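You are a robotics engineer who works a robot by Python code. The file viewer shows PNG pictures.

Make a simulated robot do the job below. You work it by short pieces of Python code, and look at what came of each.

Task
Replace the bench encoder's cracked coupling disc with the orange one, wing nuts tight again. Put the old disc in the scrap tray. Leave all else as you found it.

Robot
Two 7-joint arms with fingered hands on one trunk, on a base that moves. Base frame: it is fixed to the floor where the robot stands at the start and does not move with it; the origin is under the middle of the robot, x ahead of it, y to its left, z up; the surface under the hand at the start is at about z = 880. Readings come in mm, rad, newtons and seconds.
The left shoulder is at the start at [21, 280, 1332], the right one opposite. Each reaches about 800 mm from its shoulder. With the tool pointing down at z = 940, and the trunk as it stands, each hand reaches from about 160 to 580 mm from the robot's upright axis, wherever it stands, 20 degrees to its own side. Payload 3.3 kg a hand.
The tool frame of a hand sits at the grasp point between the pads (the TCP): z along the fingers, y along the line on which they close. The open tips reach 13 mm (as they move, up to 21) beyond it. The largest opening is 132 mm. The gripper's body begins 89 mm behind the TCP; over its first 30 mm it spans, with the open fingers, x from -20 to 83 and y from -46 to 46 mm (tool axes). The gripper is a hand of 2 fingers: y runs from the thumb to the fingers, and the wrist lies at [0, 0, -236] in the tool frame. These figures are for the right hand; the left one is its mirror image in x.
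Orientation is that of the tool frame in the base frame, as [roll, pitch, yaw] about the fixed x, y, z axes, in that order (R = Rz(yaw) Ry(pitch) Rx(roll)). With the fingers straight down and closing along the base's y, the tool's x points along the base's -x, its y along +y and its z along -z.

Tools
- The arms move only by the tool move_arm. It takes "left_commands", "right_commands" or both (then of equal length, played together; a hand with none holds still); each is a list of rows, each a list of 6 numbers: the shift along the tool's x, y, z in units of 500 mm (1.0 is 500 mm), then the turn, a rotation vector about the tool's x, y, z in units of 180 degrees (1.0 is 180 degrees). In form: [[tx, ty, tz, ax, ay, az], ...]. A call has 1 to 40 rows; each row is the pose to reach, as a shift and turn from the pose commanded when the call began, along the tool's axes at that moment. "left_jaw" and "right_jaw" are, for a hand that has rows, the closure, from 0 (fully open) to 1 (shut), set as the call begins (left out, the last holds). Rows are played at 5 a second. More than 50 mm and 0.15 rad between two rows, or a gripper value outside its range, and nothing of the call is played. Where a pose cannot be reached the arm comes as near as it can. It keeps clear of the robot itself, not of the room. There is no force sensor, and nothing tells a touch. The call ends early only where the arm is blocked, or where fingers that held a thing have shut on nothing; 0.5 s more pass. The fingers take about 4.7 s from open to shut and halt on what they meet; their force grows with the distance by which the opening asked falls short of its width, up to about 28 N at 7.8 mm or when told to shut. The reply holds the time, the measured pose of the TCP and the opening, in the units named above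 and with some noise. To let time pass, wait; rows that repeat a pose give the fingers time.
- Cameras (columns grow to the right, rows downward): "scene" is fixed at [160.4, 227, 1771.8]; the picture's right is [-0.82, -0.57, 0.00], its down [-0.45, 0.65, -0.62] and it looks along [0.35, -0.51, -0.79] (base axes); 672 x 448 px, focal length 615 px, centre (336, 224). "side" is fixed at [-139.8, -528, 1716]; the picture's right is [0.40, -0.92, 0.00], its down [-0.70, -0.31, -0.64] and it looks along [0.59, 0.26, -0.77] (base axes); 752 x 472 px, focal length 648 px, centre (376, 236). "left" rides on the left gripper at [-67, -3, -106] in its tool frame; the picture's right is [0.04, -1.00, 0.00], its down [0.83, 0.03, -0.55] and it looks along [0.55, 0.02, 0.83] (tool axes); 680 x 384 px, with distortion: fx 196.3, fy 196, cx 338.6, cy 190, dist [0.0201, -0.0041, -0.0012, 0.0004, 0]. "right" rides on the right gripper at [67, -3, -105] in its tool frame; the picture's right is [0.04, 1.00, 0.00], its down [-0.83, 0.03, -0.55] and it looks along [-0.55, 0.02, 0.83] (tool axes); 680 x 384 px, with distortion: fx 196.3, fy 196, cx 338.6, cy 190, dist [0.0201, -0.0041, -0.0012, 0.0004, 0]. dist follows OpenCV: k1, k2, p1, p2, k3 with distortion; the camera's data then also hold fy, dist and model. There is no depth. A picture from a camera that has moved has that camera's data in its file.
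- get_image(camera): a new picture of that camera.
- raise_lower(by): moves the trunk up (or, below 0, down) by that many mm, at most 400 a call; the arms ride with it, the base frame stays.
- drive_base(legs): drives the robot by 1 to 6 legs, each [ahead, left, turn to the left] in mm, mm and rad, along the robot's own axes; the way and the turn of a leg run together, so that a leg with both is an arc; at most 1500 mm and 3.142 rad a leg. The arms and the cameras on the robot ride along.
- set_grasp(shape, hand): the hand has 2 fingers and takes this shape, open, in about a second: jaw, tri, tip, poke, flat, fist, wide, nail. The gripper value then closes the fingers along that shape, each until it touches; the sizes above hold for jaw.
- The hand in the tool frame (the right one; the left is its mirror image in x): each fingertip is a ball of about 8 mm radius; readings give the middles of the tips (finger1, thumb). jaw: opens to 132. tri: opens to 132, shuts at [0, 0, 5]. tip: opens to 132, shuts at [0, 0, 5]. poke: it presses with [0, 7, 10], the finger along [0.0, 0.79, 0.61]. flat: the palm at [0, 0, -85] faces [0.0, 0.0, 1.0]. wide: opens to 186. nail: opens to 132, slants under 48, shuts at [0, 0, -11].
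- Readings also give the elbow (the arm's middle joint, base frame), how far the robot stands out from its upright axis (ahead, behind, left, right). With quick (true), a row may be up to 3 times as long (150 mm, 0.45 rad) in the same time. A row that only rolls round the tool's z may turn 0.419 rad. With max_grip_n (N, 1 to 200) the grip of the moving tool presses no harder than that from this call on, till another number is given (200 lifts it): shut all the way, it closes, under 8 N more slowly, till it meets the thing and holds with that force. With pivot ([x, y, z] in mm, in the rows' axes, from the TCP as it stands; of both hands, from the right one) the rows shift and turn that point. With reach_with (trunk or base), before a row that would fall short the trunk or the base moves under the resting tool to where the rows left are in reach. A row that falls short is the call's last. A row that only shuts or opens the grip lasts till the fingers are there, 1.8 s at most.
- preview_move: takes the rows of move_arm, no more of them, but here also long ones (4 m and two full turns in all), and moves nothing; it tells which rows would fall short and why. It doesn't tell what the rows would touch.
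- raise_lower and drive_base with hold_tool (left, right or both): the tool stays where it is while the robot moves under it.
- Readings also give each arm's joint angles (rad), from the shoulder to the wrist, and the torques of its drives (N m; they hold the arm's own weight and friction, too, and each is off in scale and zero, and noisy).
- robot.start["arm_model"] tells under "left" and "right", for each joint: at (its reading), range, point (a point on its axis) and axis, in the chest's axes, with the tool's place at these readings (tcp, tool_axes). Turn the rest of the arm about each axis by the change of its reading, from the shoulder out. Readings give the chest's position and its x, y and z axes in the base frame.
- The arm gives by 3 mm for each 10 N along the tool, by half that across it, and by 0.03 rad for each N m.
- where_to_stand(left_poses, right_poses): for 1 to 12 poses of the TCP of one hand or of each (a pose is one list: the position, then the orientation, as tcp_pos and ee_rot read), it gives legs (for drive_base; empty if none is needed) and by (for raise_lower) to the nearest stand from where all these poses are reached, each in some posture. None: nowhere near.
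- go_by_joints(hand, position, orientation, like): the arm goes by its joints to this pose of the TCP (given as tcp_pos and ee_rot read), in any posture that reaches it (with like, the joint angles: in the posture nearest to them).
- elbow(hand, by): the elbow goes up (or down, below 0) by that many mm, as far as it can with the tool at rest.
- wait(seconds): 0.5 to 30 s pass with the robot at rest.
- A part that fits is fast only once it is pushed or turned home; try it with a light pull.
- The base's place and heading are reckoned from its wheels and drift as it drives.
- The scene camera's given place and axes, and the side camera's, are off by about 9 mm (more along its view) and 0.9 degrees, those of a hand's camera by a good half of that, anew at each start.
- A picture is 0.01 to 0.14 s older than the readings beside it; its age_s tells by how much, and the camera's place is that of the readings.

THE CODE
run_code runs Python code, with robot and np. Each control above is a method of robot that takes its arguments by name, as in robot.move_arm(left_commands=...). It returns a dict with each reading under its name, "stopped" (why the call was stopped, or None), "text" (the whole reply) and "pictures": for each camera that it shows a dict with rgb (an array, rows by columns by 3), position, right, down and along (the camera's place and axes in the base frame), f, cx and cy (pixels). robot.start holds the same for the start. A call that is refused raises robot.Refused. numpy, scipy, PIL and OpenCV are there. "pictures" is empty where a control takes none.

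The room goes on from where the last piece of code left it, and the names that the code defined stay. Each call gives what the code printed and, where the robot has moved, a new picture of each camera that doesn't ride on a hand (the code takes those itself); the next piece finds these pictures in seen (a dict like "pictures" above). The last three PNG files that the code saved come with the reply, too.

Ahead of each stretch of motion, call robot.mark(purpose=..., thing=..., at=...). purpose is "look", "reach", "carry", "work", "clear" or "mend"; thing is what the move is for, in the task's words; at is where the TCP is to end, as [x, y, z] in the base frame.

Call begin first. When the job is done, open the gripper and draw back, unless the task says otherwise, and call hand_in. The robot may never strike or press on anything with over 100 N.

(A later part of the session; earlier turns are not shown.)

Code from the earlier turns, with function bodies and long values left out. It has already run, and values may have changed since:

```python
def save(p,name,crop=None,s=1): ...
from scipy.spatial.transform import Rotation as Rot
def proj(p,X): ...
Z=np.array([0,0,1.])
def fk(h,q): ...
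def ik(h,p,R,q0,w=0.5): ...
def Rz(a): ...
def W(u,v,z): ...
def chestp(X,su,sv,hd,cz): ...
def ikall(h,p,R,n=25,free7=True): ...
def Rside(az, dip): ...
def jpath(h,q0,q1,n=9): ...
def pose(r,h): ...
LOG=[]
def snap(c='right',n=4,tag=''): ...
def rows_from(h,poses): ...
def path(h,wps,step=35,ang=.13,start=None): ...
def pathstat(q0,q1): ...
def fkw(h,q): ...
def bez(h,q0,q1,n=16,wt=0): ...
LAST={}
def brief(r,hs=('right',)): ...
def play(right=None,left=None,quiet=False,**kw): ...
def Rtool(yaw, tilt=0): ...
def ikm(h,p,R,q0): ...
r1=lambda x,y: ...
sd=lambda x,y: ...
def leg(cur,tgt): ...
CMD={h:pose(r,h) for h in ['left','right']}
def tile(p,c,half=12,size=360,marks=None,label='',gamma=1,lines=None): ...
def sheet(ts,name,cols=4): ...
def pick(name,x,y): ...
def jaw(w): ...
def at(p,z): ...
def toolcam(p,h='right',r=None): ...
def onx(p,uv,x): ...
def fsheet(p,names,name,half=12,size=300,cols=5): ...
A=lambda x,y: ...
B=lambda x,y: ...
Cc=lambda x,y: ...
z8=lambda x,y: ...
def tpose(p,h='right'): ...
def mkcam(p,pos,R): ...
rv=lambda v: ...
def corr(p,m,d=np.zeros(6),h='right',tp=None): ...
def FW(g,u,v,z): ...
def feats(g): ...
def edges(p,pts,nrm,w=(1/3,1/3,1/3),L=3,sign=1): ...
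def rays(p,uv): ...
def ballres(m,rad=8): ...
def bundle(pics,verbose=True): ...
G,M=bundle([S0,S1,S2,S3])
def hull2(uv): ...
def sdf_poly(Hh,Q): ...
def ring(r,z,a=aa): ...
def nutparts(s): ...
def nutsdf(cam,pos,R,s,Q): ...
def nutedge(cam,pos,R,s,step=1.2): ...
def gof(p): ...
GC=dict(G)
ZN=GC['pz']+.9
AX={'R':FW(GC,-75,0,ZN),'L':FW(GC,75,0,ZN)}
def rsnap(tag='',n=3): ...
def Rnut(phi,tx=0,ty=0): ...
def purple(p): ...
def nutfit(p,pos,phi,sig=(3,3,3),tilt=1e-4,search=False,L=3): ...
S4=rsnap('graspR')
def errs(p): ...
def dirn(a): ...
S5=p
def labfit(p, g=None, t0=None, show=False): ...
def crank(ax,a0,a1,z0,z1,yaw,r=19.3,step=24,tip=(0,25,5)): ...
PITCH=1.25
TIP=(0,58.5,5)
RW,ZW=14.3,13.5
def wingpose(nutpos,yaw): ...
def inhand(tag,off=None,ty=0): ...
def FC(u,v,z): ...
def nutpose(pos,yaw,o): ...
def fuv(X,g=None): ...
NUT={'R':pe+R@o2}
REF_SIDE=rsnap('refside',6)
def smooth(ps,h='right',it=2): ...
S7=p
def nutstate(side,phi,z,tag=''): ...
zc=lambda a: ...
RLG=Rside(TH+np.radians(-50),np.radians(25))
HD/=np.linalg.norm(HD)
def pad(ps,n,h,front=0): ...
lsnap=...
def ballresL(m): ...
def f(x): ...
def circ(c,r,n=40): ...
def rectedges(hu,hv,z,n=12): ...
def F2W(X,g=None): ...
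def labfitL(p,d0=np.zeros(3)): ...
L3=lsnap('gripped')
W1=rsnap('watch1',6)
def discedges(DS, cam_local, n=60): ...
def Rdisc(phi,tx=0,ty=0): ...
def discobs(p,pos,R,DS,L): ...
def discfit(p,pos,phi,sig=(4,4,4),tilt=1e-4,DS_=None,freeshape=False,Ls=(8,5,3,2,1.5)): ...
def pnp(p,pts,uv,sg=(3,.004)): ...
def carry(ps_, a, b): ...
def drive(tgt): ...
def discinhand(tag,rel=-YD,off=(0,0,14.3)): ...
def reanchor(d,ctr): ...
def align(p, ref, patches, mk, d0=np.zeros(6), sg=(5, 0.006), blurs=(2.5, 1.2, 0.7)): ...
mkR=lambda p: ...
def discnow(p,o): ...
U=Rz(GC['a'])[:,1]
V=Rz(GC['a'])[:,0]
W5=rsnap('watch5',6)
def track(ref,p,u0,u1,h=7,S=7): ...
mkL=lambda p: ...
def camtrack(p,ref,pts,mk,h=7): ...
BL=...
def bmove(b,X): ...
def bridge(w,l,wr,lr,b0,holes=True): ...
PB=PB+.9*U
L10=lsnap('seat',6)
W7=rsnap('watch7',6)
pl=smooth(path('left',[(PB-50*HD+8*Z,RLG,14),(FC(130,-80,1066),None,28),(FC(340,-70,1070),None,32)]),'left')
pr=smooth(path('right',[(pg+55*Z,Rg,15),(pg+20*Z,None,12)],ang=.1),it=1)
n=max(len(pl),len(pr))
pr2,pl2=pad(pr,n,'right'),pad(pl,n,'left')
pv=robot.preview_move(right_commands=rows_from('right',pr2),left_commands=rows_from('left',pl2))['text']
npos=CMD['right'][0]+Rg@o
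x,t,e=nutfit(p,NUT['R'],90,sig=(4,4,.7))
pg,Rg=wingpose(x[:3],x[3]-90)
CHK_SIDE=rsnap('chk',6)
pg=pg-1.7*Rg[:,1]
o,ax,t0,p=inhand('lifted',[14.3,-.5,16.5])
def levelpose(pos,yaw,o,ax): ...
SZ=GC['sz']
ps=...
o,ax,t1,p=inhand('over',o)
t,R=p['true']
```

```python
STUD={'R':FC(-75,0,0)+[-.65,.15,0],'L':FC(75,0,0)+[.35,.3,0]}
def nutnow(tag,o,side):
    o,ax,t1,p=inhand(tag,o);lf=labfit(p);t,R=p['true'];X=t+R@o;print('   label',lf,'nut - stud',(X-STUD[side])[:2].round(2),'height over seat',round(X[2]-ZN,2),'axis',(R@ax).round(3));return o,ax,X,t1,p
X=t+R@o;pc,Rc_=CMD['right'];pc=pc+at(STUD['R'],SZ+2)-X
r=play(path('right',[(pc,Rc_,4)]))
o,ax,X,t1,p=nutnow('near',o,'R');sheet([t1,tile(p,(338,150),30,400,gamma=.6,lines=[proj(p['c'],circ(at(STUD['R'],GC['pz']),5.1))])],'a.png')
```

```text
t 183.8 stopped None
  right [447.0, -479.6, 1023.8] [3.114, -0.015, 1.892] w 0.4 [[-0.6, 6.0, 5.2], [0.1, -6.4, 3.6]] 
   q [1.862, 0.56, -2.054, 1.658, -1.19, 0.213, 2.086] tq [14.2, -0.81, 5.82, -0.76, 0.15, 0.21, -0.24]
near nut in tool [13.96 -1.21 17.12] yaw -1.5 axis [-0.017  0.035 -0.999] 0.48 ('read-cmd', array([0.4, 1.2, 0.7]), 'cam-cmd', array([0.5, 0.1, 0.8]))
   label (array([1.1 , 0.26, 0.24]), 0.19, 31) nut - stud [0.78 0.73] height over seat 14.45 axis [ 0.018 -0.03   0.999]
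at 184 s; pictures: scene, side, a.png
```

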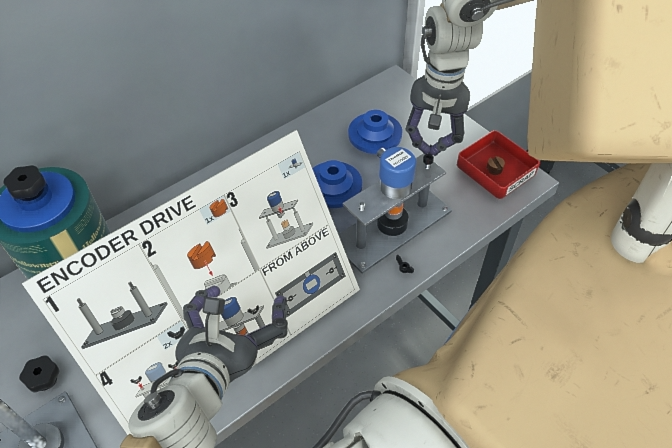

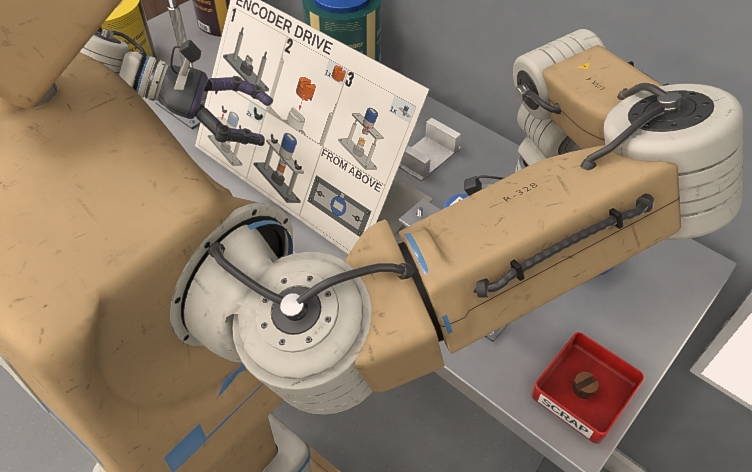

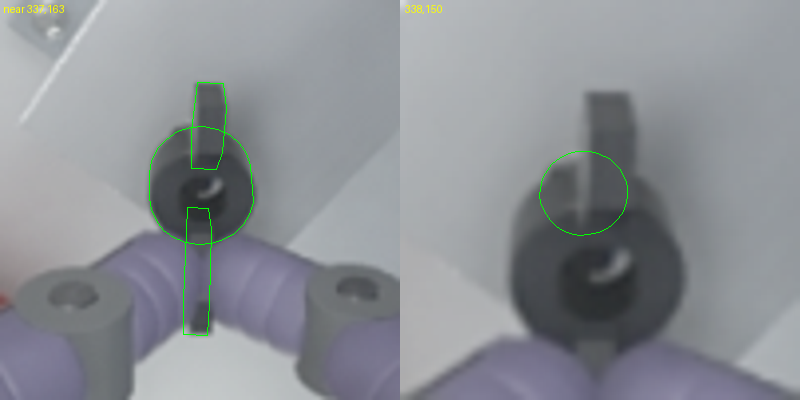

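```python
pc=pc+[-1.0,-.7,0]
r=play([(pc+.4*Z,Rc_),(pc,Rc_)]+[(pc-k*1.2*Z,Rc_) for k in (1,2,3)]);pc=CMD['right'][0]
o,ax,X,t1,p=nutnow('in',o,'R');sheet([t1,tile(p,(338,160),30,400,gamma=.6)],'a.png')
```

```text
t 185.0 stopped None
  right [444.2, -480.8, 1019.2] [3.114, -0.015, 1.892] w 0.4 [[-0.6, 6.0, 5.2], [0.1, -6.4, 3.6]] 
   q [1.854, 0.567, -2.054, 1.667, -1.185, 0.202, 2.087] tq [13.62, -1.6, 5.36, -0.99, -0.09, 0.29, -0.22]
in nut in tool [13.34 -0.78 17.52] yaw -1.5 axis [ 0.035  0.029 -0.999] 0.39 ('read-cmd', array([-1.4,  0.7, -0.3]), 'cam-cmd', array([0.1, 1.4, 1.9]))
   label (array([0.53, 0.35, 0.33]), 0.17, 31) nut - stud [-0.16 -0.31] height over seat 10.55 axis [-0.004  0.017  1.   ]
at 185 s; pictures: scene, side, a.png
```

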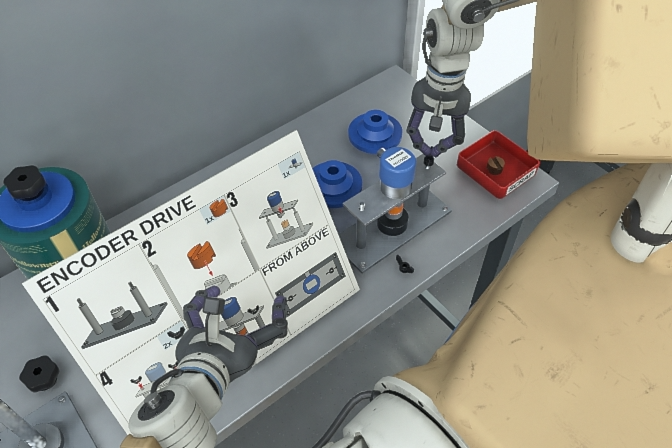

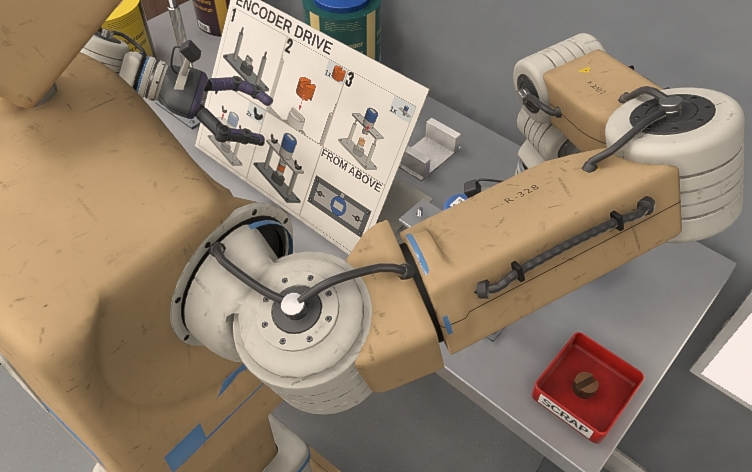

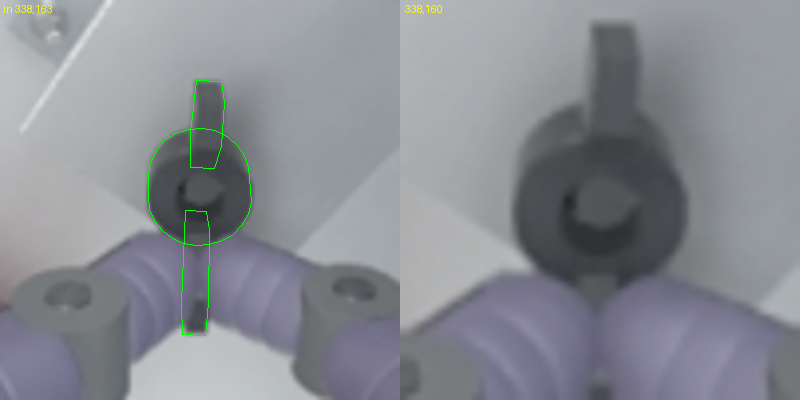

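```python
pc=pc+[.1,.25,0]
r=play([(pc-k*1.35*Z,Rc_) for k in (1,2,3,4)]);pc=CMD['right'][0]
o,ax,X,t1,p=nutnow('down',o,'R');ts=[t1]
def spin(pc,R,ctr,deg,dz,n): return [(Rz(np.radians(deg*k/n))@(pc-ctr)+ctr+dz*k/n*Z,Rz(np.radians(deg*k/n))@R) for k in range(1,n+1)]
if X[2]-ZN<6.3 and abs(ax[0])<.1:
    robot.mark(purpose='work',thing='right wing nut',at=pc.tolist())
    r=play(spin(pc,Rc_,pc+Rc_@o,-36,-.3,5))
    o,ax,X,t1,p=nutnow('started',o,'R');ts.append(t1)
sheet(ts+[tile(p,(338,160),30,400,gamma=.6)],'a.png')
```

```text
t 186.0 stopped None
  right [444.9, -480.8, 1015.1] [3.113, -0.017, 1.891] w 0.4 [[-0.6, 6.0, 5.2], [0.5, -7.2, 3.0]] 
   q [1.843, 0.567, -2.056, 1.663, -1.178, 0.192, 2.086] tq [12.85, -0.89, 5.24, -0.17, -0.25, 0.73, -0.15]
down nut in tool [13.48 -0.6  17.24] yaw -0.8 axis [ 0.012  0.022 -1.   ] 0.26 ('read-cmd', array([-0.8,  0.5,  1. ]), 'cam-cmd', array([1.8, 0.6, 2.4]))
   label (array([ 0.8 , -0.21,  0.86]), 0.21, 30) nut - stud [ 0.37 -0.42] height over seat 5.98 axis [-0.005 -0.009  1.   ]
t 187.3 stopped None
  right [438.3, -479.5, 1014.6] [3.11, -0.018, 1.26] w 0.8 [[-0.6, 6.0, 5.2], [0.5, -7.2, 3.0]] 
   q [1.799, 0.606, -1.969, 1.723, -1.248, 0.115, 2.738] tq [11.6, -0.99, 5.02, 0.01, -0.09, 0.7, -0.23]
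started nut in tool [13.43 -0.71 17.26] yaw -0.6 axis [ 0.013  0.029 -0.999] 0.29 ('read-cmd', array([1.1, 1.8, 0.8]), 'cam-cmd', array([-1.7, -1.1,  2.2]))
   label (array([ 1.03, -0.34,  1.4 ]), 0.24, 18) nut - stud [ 0.58 -0.53] height over seat 6.18 axis [-0.005 -0.003  1.   ]
at 187 s; pictures: scene, side, a.png
```

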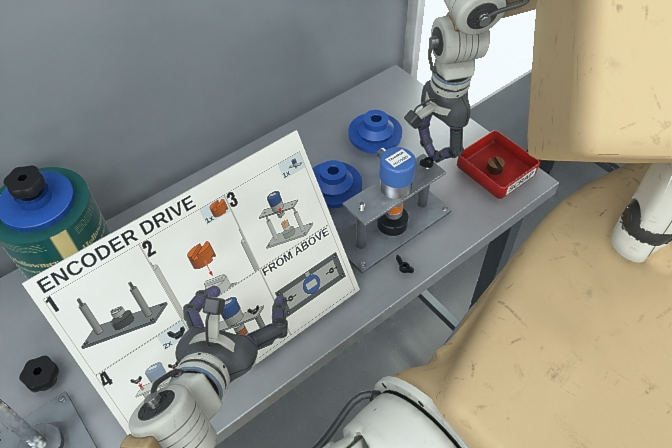

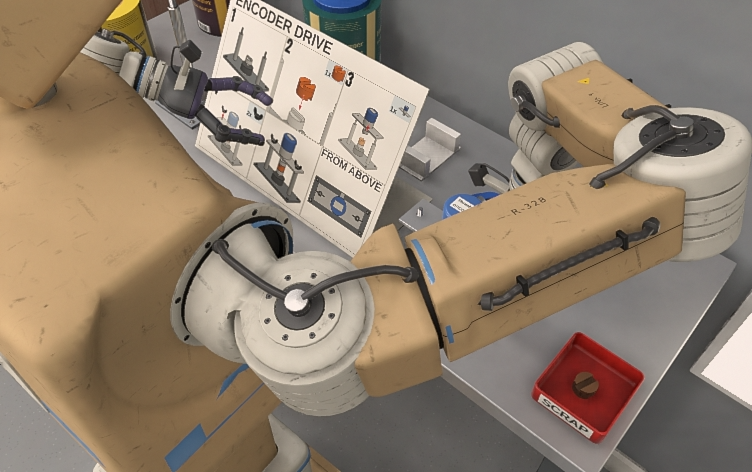

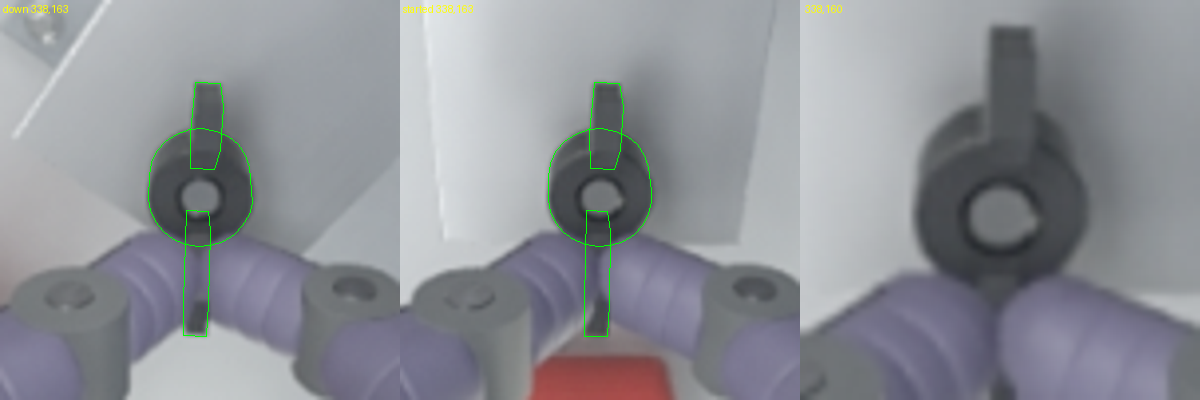

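```python
AX['R']=at(STUD['R'],ZN-.3)+[-.4,0,0];YR=-68
zt=lambda a:13+np.clip(5+PITCH*(a-216)/360,0,5)
pe,R=crank(AX['R'],256,255,zt(255),zt(255),YR,r=19,tip=TIP)[-1];p0,R0=CMD['right'];dr=Rot.from_matrix(R@R0.T).as_rotvec()
ps=[(p0+(pe-p0)*s,rv(dr*s)@R0) for s in np.clip((np.arange(1,19)-2)/16,0,1)]
a=-110
r=play(ps+crank(AX['R'],255,a,zt(255),zt(a),YR,r=19,tip=TIP),right_jaw=jaw(100))
z,ph,t,p=nutstate('R',a-216,zt(a)-13,f'a{a}');sheet([t,tile(p,proj(p['c'],AX['R']+15*Z)[0],30,400,gamma=.6)],'a.png')
```

```text
t 195.8 stopped None
  right [396.9, -481.9, 1012.8] [-3.14, 0.001, 1.664] w 104.7 [[-0.5, 62.4, 4.1], [0.0, -59.1, 5.3]] 
   q [1.847, 0.668, -2.025, 1.894, -1.236, 0.11, 2.426] tq [13.45, -1.21, 4.83, -1.06, -0.87, 0.0, -0.08]
a-110 nut [-0.5  -0.54  4.39] -304.5 0.24 hand True (array([-1.14,  1.27, -0.43]), 0.16, 21) ('read-cmd', array([-1.3,  2.7, -0.8]), 'cam-cmd', array([-1.5,  1.9, -0.3]))
at 196 s; pictures: scene, side, a.png
```

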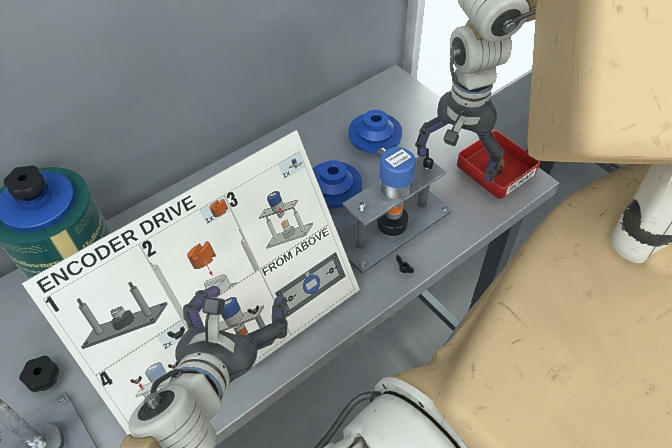

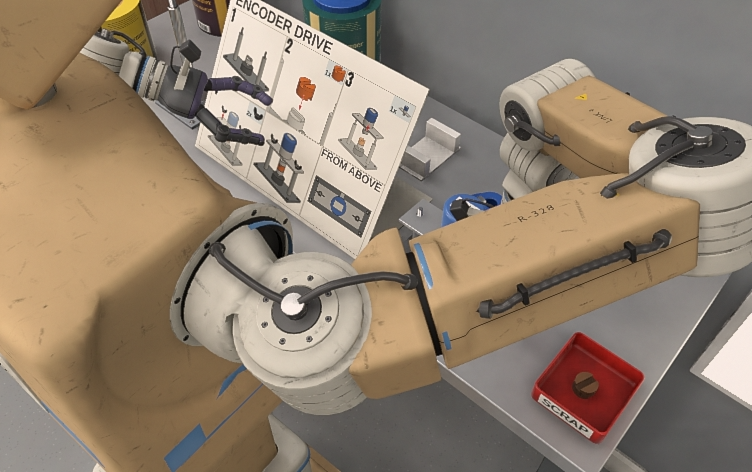

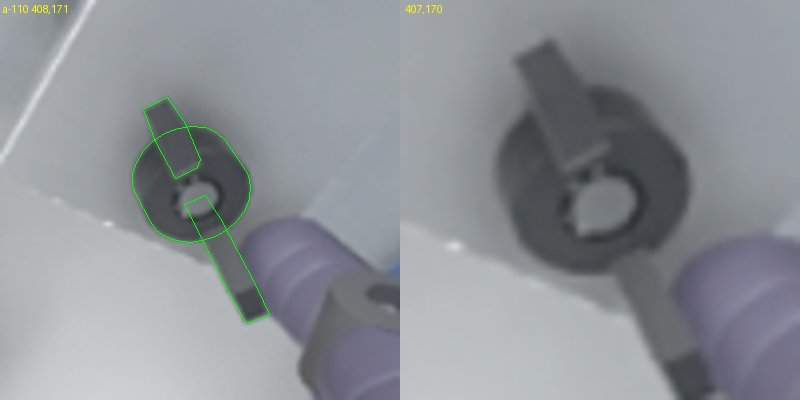

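```python
a1=a-720
r=play(crank(AX['R'],a,a1,zt(a),zt(a1),YR,r=19,tip=TIP));a=a1
z,ph,t,p=nutstate('R',a-196,zt(a)-13,f'a{a}');sheet([t,tile(p,proj(p['c'],AX['R']+15*Z)[0],30,400,gamma=.6)],'a.png')
```

```text
t 202.3 stopped None
  right [397.2, -484.0, 1012.3] [-3.138, 0.0, 1.666] w 104.5 [[0.4, 63.0, 5.5], [0.0, -59.1, 5.3]] 
   q [1.843, 0.668, -2.032, 1.885, -1.23, 0.108, 2.416] tq [12.53, -1.16, 4.74, -1.31, -0.73, -0.07, -0.08]
a-830 nut [-0.65 -0.48  2.06] -1027.6 0.37 hand True (array([-0.33, -0.67,  0.59]), 0.16, 19) ('read-cmd', array([-1. ,  0.6,  1.2]), 'cam-cmd', array([-0.7, -0.7,  1.5]))
at 202 s; pictures: scene, side, a.png
```

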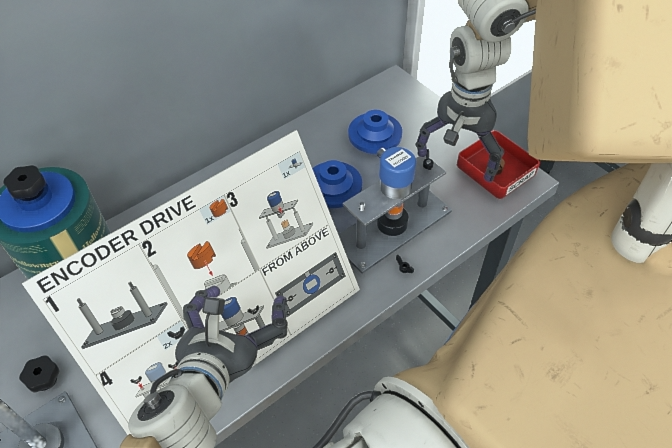

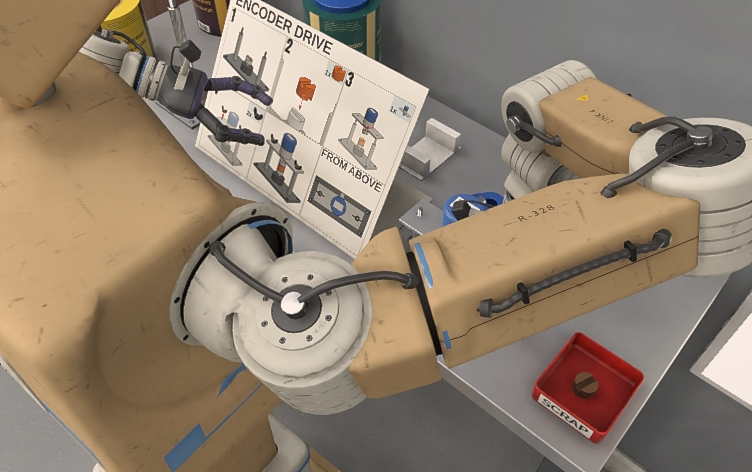

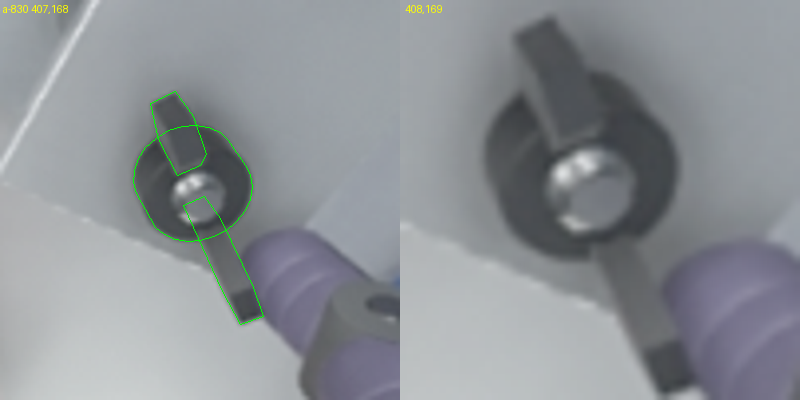

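```python
def force(r=None):
    t=(r or LAST['r'])['right_joint torques'];return float(np.hypot((t[4]+.07)/.305,t[5]/.241))
def crankhome(side,a,yaw,steps,off=216):
    ts=[];last=None
    for st in steps:
        a1=a-st;r=play(crank(AX[side],a,a1,zt(a),zt(a1),yaw,r=19 if st>60 else 18,tip=TIP,step=24 if st>60 else 15),quiet=True);a=a1
        z,ph,t,p=nutstate(side,a-off+25,0.4,f'a{a}');ts.append(t);print('    lag',round(ph-(a-off)),'force',round(force(),1),r['right_fingertips'][0],r['right_joint torques'][4:])
        if r['stopped'] or force()>7 or (last is not None and last-ph<st*.35): break
        last=ph
    sheet(ts,'a.png');return a,ph,p
a,ph,p=crankhome('R',a,YR,[330,30,30,30,30,30])
```

```text
a-1160 nut [-0.83 -0.2   1.14] -1358.6 0.21 hand True (array([-1.48,  0.32,  0.72]), 0.16, 27) ('read-cmd', array([-2.5,  1.2,  0.1]), 'cam-cmd', array([-1.7,  0.6,  2.2]))
    lag 17 force 2.6 [-0.8, 62.1, 5.5] [-0.71, -0.35, -0.03]
a-1190 nut [-0.77 -0.32  1.09] -1399.7 0.2 hand True (array([-0.97, -1.2 ,  0.93]), 0.18, 18) ('read-cmd', array([-2.1, -0.3,  0.7]), 'cam-cmd', array([-2.2, -0.5,  1. ]))
    lag 6 force 2.8 [-0.3, 59.8, 5.0] [-0.9, 0.18, -0.12]
a-1220 nut [-0.77 -0.27 -0.11] -1426.7 0.17 hand False (array([-52.3 ,  -8.38,  48.51]), 0.14, 18) ('read-cmd', array([0.8, 2.2, 0.7]), 'cam-cmd', array([ 0. , -0.1,  1.9]))
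    lag 9 force 3.6 [-0.3, 59.8, 5.0] [-1.06, 0.37, -0.11]
a-1250 nut [-1.68  0.33 -0.2 ] -1442.6 0.17 hand False (array([ 3.66,  1.37, -0.09]), 0.0, 1) ('read-cmd', array([ 1.4, -0.5,  0.6]), 'cam-cmd', array([ 2. , -0.1,  1.4]))
    lag 23 force 6.1 [0.3, 62.1, 4.4] [-1.41, 1.03, -0.15]
a-1280 nut [-4.41  3.08 -0.25] -1455.3 0.21 hand False None ('read-cmd', array([ 3.3, -2.6,  0.3]), 'cam-cmd', array([ 4.3, -3. ,  2.1]))
    lag 41 force 11.6 [0.3, 63.7, 4.7] [-1.33, 2.62, -0.43]
at 210 s; pictures: scene, side, a.png
```

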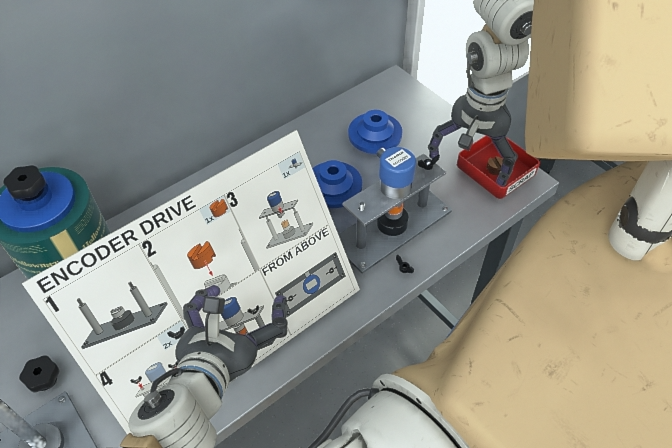

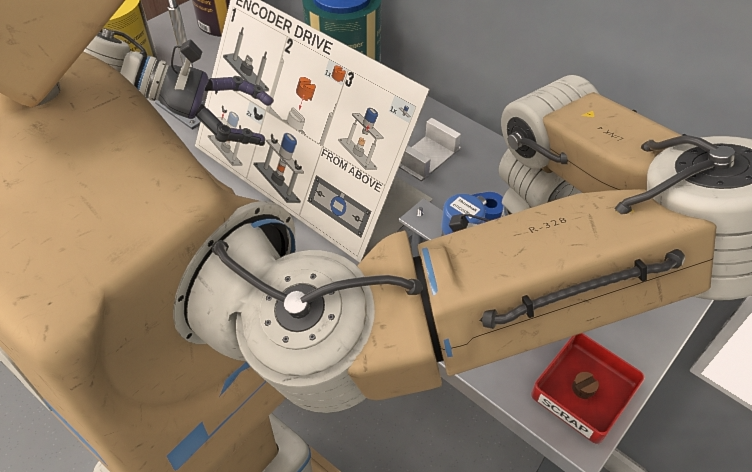

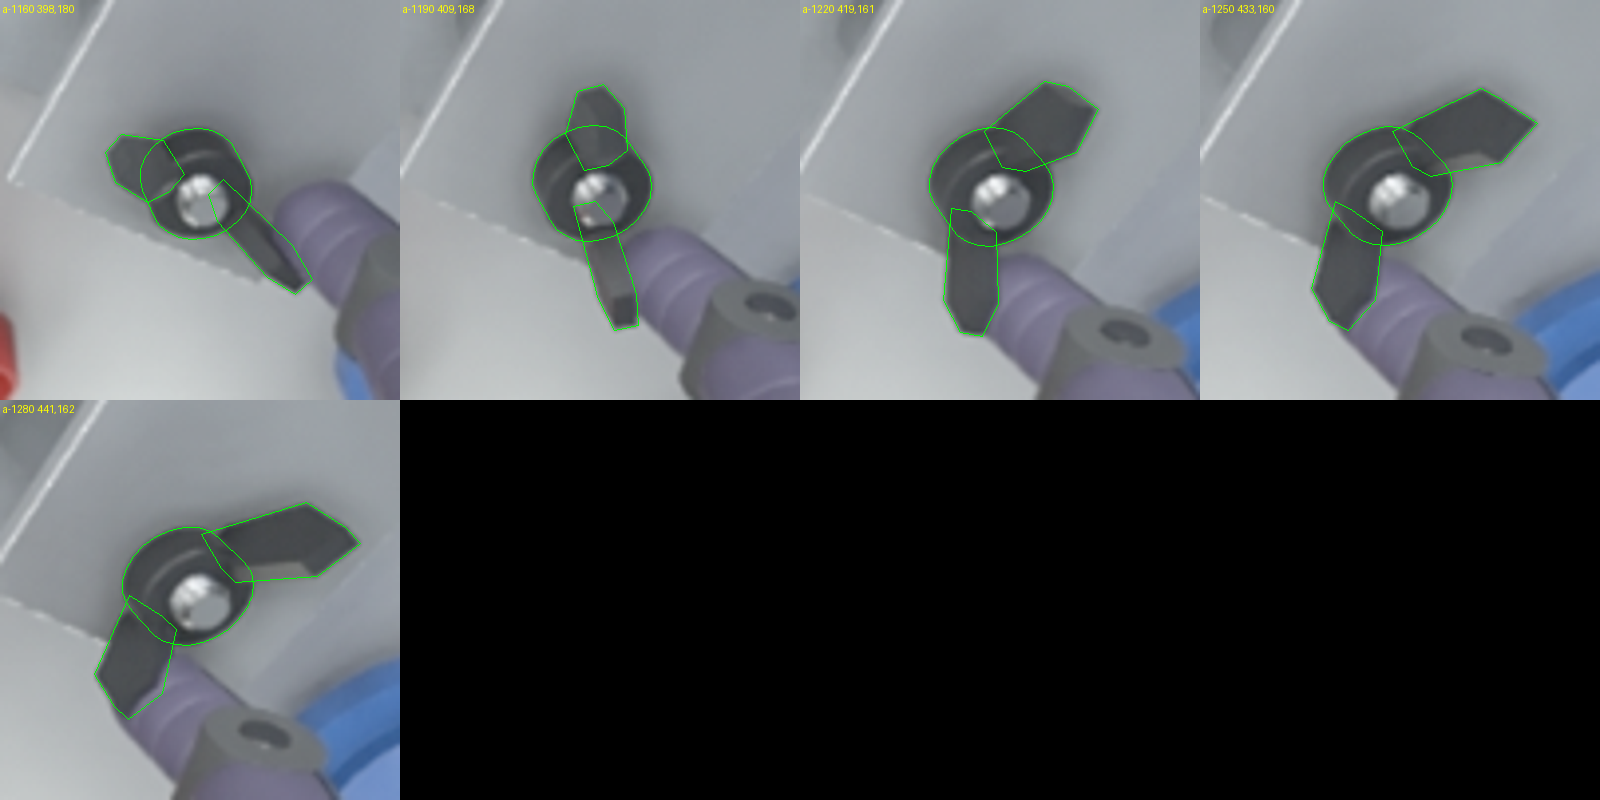

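```python
def fvec(r,base,tip):
    q=np.array(r['right_joint angles']);ca=np.array(r['chest axes']).T
    P_=lambda q:(lambda a:ca@(a[0]+a[1]@np.array(tip)))(fk('right',q))
    J=np.array([(P_(q+1e-4*np.eye(7)[i])-P_(q))/1e-4/1000 for i in range(7)]);w=1/np.array([.6,.5,.3,.3,.06,.06,.04])
    return np.linalg.lstsq(J*w[:,None],(np.array(r['right_joint torques'])-base)*w,rcond=None)[0]
B0=np.array([13.3,-.9,5.75,-.95,-.06,0,-.19])
for q,phi in zip([q for q in LOG if q['tag'].startswith('a-')],[-304.5,-1027.6,-1358.6,-1399.7,-1426.7,-1442.6,-1455.3]):
    f=fvec(q['r'],B0,(0,61,5));print(phi,'tangential',round(-f@dirn(phi+270),1),'radial',round(f@dirn(phi+180),1),'z',round(f[2],1))
ts=[]
for q,phi,side in [(S4,0,'R'),(S5,55,'R'),(S7,0,'L')]+[(q,phi,'R') for q,phi in zip([q for q in LOG if q['tag'].startswith('a-')][2:],[-1358.6,-1399.7,-1426.7,-1442.6,-1455.3])]:
    x,t,e=nutfit(q,at(STUD[side],ZN)+([-3,2,0] if phi<-1450 else 0),phi,sig=(4,4,.3));print(q['tag'],x[3],e)
    ts.append(tile(q,proj(q['c'],x[:3]+13*Z)[0],14,400,gamma=.6,lines=[proj(q['c'],circ(x[:3]+13.3*Z,3.1))],label=q['tag']))
sheet(ts,'a.png')
```

```text
-304.5 tangential 2.5 radial 0.6 z 0.6
-1027.6 tangential 1.6 radial 1.2 z -1.5
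-1358.6 tangential 2.3 radial 1.0 z 0.4
-1399.7 tangential 2.5 radial 0.8 z -0.7
-1426.7 tangential 3.0 radial 1.8 z 0.2
-1442.6 tangential 5.2 radial 2.9 z -0.9
-1455.3 tangential 11.0 radial 3.7 z -0.2
graspR -0.2535697867074278 0.21
open 55.21395002590823 0.2
hoverL -0.290723281451542 0.21
a-1160 -1358.580811910932 0.21
a-1190 -1399.8639027429476 0.21
a-1220 -1426.654842036159 0.18
a-1250 -1442.5229870470778 0.18
a-1280 -1455.2050121441732 0.22
at 210 s; pictures: a.png
```

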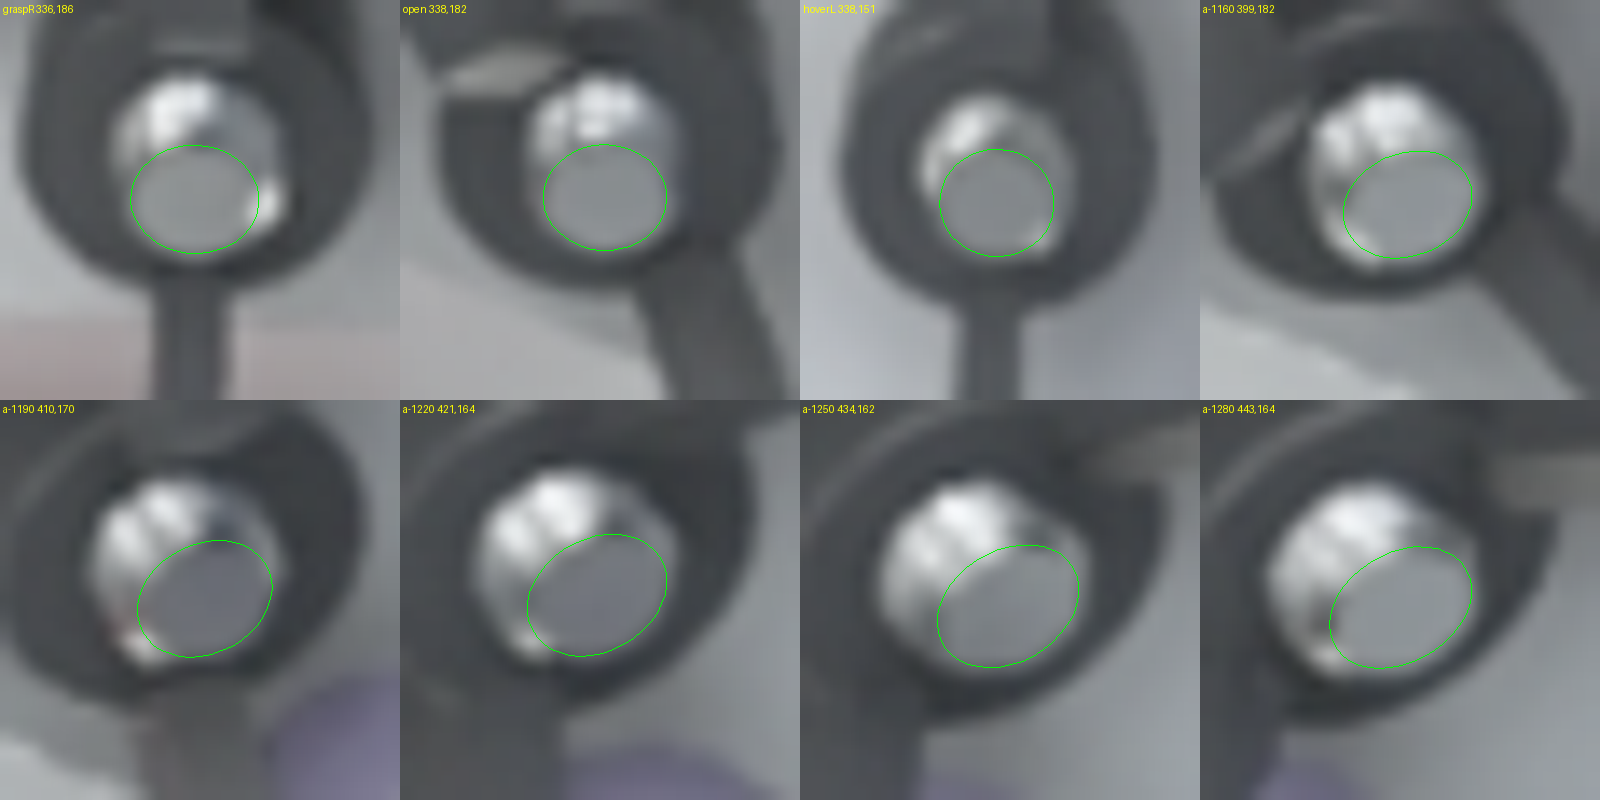

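```python
def tighten(side,ph,base,off=180,fmax=20,n=6,step=4):
    ts=[]
    for i in range(n):
        f=fvec(LAST['r'],base,(0,61,5));tg=-dirn(ph+off+90);rd=dirn(ph+off)
        if f@tg>fmax: break
        pc,R=CMD['right'];dv=step*tg-np.clip(.5*(f@rd)+.8,-2,2.5)*rd
        r=play([(pc+dv/2,R),(pc+dv,R)],quiet=True)
        p=rsnap('t%d'%i);p['c']=corr(p,M,tp=(pose(r,'right')[0]+[.6,-.8,0],pose(r,'right')[1]))
        x,t,e=nutfit(p,at(STUD[side],ZN),ph-5,sig=(3,3,.5),L=4);ph=x[3];ts.append(t)
        f=fvec(r,base,(0,61,5));ball=pose(r,'right')[0]+[.6,-.8,0]+pose(r,'right')[1]@np.array(r['right_fingertips'][0])-x[:3]
        print(round(ph,1),e,'tangential',round(-f@dirn(ph+off+90),1),'radial',round(f@dirn(ph+off),1),'z',round(f[2],1),'lever',round(ball@dirn(ph+off),1),'ball z',round(ball[2],1),r['right_fingertips'][0])
        if r['stopped']: break
    if ts: sheet(ts,'a.png')
    return ph
ph=tighten('R',ph,B0,n=3)
```

```text
-1462.8 0.19 tangential 15.5 radial 3.4 z -0.8 lever 14.4 ball z 14.2 [0.3, 62.0, 4.0]
-1470.6 0.24 tangential 21.5 radial 3.6 z -2.8 lever 13.3 ball z 14.0 [0.3, 62.0, 4.0]
at 212 s; pictures: scene, side, a.png
```

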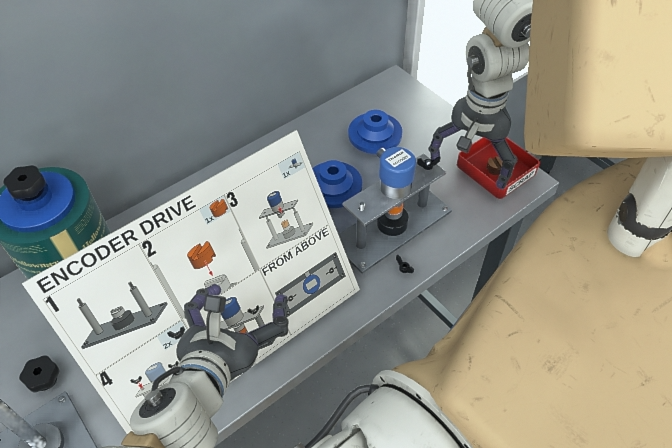

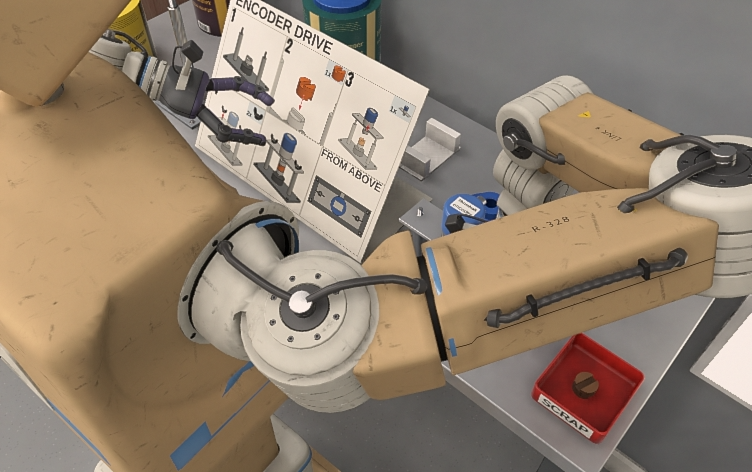

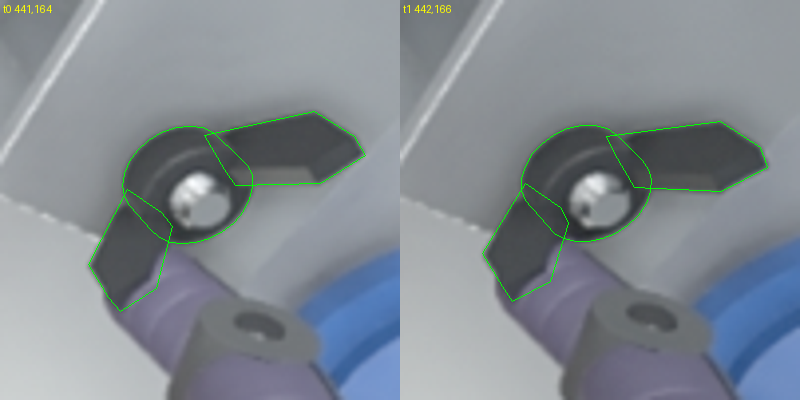

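```python
robot.mark(purpose='clear',thing='right wing nut',at=(CMD['right'][0]+25*Z).tolist())
pe,R=crank(AX['R'],ph+180+61,ph+180+60,13.5,13.5,YR,r=20,tip=TIP)[-1]
r=play(path('right',[(pe,R,6)]))
z,ph2,t,p=nutstate('R',ph,0,'rel');sheet([t],'a.png');save(p,'r.png',s=2)
```

```text
t 213.2 stopped None
  right [385.8, -490.7, 1011.0] [-3.139, 0.002, 1.657] w 66.3 [[0.1, 30.3, 5.1], [0.0, -59.1, 5.3]] 
   q [1.845, 0.712, -2.026, 1.932, -1.243, 0.093, 2.424] tq [12.52, -1.92, 5.94, -1.37, 0.42, -0.25, -0.22]
rel nut [ 2.09  0.38 -0.14] -1469.5 0.19 hand False (array([ 24.39,   8.3 , -19.34]), 0.0, 2) ('read-cmd', array([-1.6,  2. ,  0.8]), 'cam-cmd', array([-1.8, -0.5,  2.2]))
at 214 s; pictures: scene, side, a.png, r.png
```

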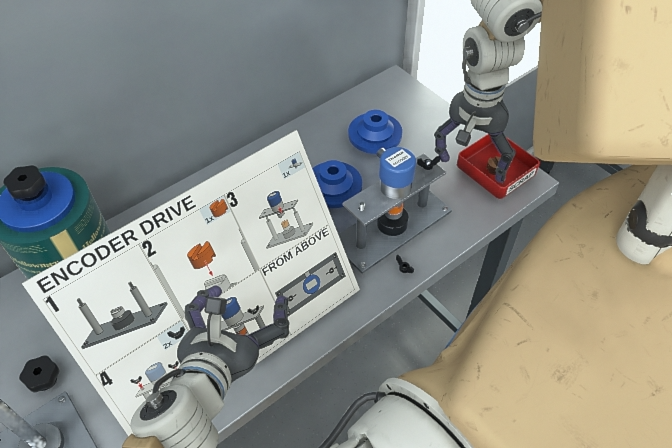

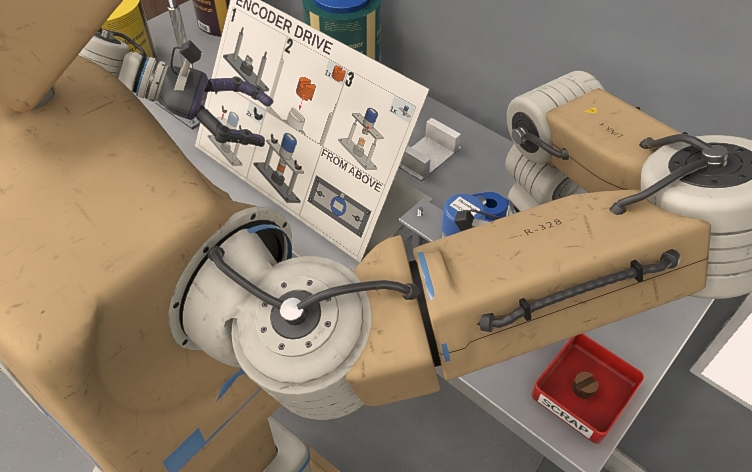

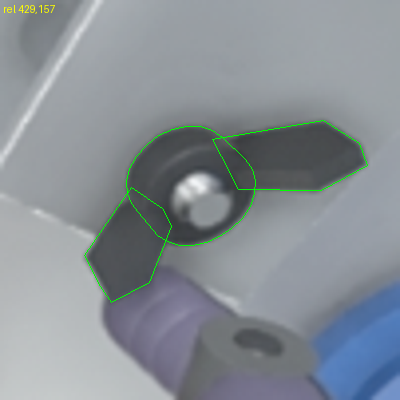

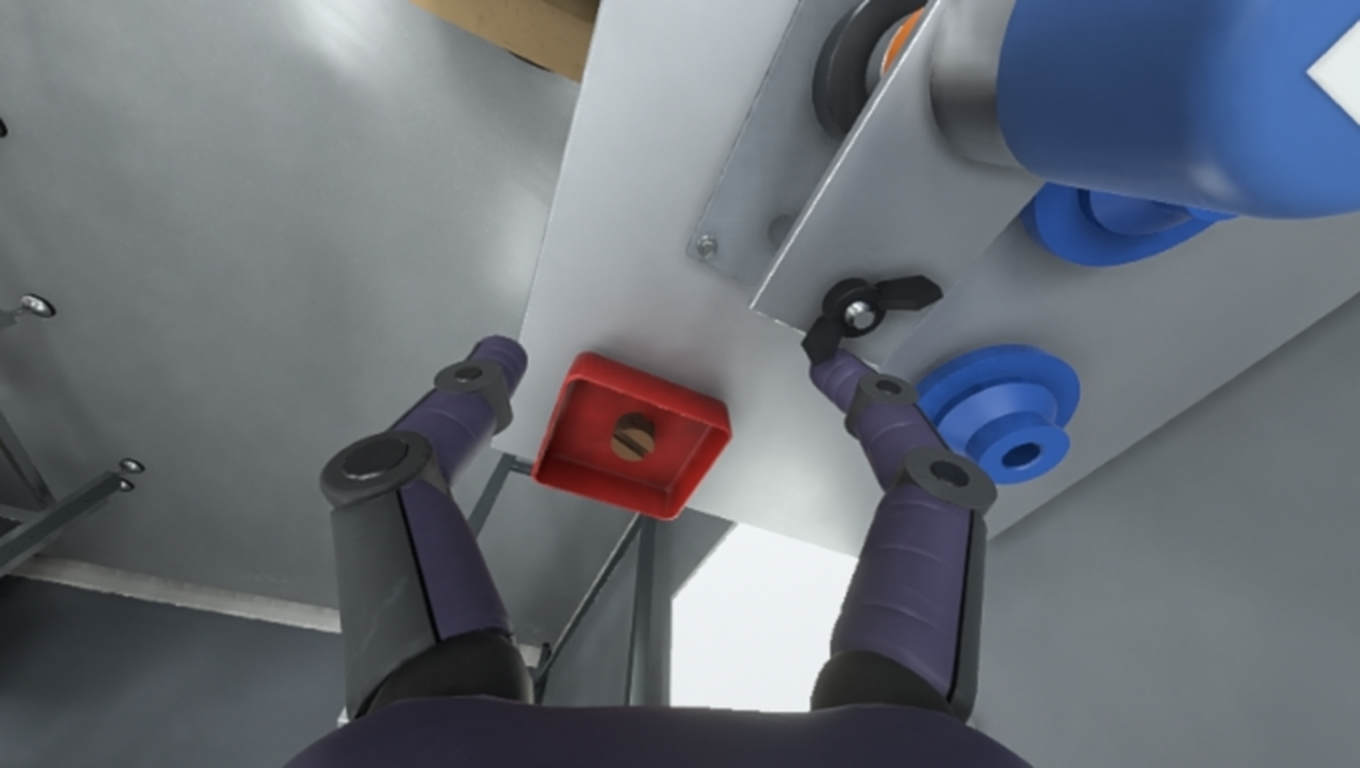

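```python
p0,R=CMD['right']
r=play(smooth(path('right',[(p0+16*dirn(232),None,8),(p0+20*dirn(225)+30*Z,None,12)]),it=1))
p=rsnap('off');x,t,e=nutfit(p,at(STUD['R'],ZN),-29.5,sig=(3,3,.5),L=4);print(fuv(x[:3]),x[3],e);save(p,'r.png',s=2)
```

```text
t 215.0 stopped None
  right [396.0, -509.4, 1040.3] [-3.141, 0.002, 1.659] w 104.1 [[-0.1, 57.9, 4.9], [0.0, -59.1, 5.3]] 
   q [1.948, 0.723, -2.068, 1.88, -1.255, 0.187, 2.351] tq [12.46, -2.25, 5.36, -1.37, -0.1, 0.12, -0.25]
[-76.522   0.08  992.239] -29.589344110891012 0.13
at 215 s; pictures: scene, side, r.png
```

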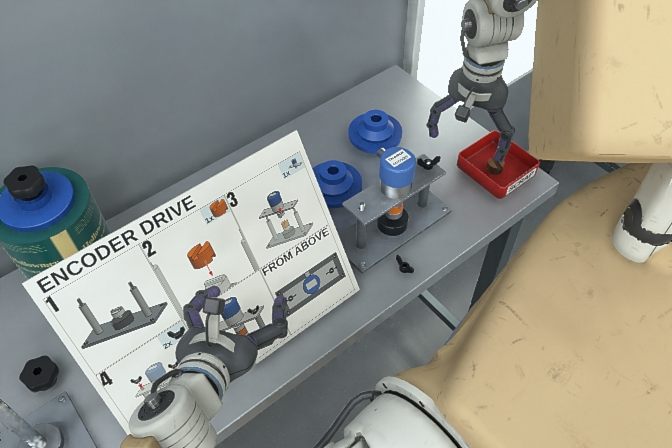

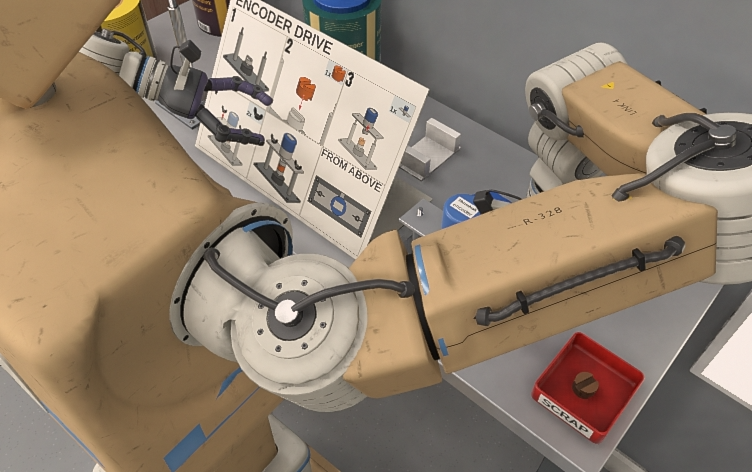

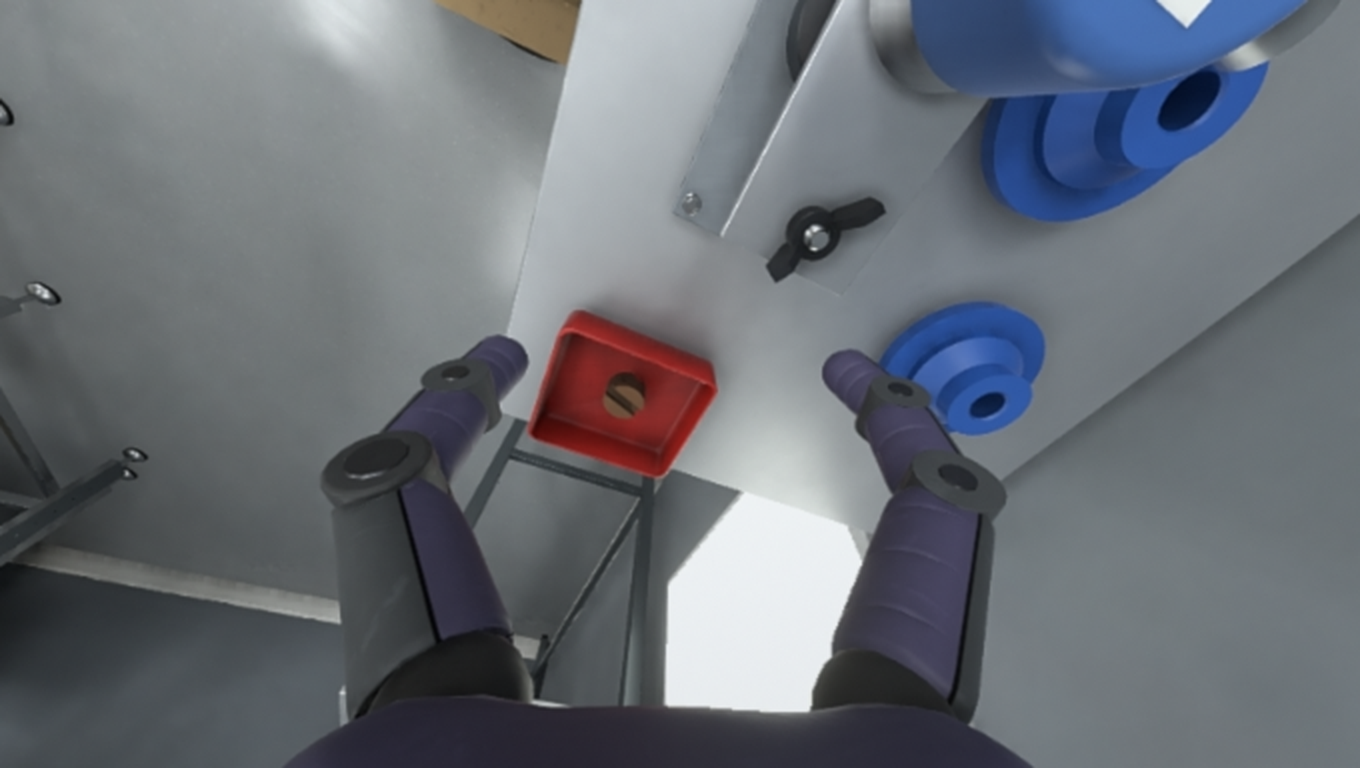

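```python
pg,Rg=wingpose(NUT['L']+.8*Z,1.5)
ps=smooth(path('right',[(FC(-112,-98,1038),Rtool(-35),20),(FC(5,-102,975),Rg,24),(pg+45*Z-8*V,None,20),(pg+20*Z,None,10)]),it=1)
pv=robot.preview_move(right_commands=rows_from('right',ps))['text'];print(len(ps),pv);assert pv.startswith('every')
robot.mark(purpose='reach',thing='left wing nut',at=pg.tolist())
r=play(ps,right_jaw=jaw(20))
p=rsnap('hover');x,t0,e=nutfit(p,NUT['L']+.8*Z,91.5,sig=(4,4,.7),L=5);print(fuv(x[:3]),x[3],e)
pg,Rg=wingpose(x[:3],x[3]-90)
r=play(path('right',[(pg,Rg,7)]))
o,ax,t1,p=inhand('at');sheet([t0,t1],'a.png');save(p,'r.png',s=2)
```

```text
17 every row is in reach
right fingertips at the last pose, as now bent (base frame): [[425.0, -275.0, 915.0], [394.0, -388.0, 915.0]]
t 218.9 stopped None
  right [409.5, -329.5, 921.9] [-3.138, -0.004, 2.876] w 19.6 [[0.3, 17.6, 4.6], [0.8, -17.7, 4.5]] 
   q [1.632, 0.161, -2.1, 1.712, -1.051, -0.016, 1.55] tq [13.74, 0.29, 5.2, -0.87, -0.04, 0.01, -0.24]
[ 43.872 -81.712 881.513] 91.80231601303205 0.13
t 219.9 stopped None
  right [410.3, -332.7, 899.8] [-3.138, -0.004, 2.876] w 19.6 [[0.3, 17.6, 4.6], [0.8, -17.7, 4.5]] 
   q [1.576, 0.152, -2.126, 1.658, -1.019, -0.045, 1.51] tq [14.29, -0.36, 5.13, 0.07, -0.05, -0.05, -0.17]
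at nut in tool [13.38  0.77 17.27] yaw 0.2 axis [ 0.003 -0.004 -1.   ] 0.2 ('read-cmd', array([-2.3,  1.4, -0.2]), 'cam-cmd', array([-2.3,  1. , -1. ]))
at 220 s; pictures: scene, side, a.png, r.png
```

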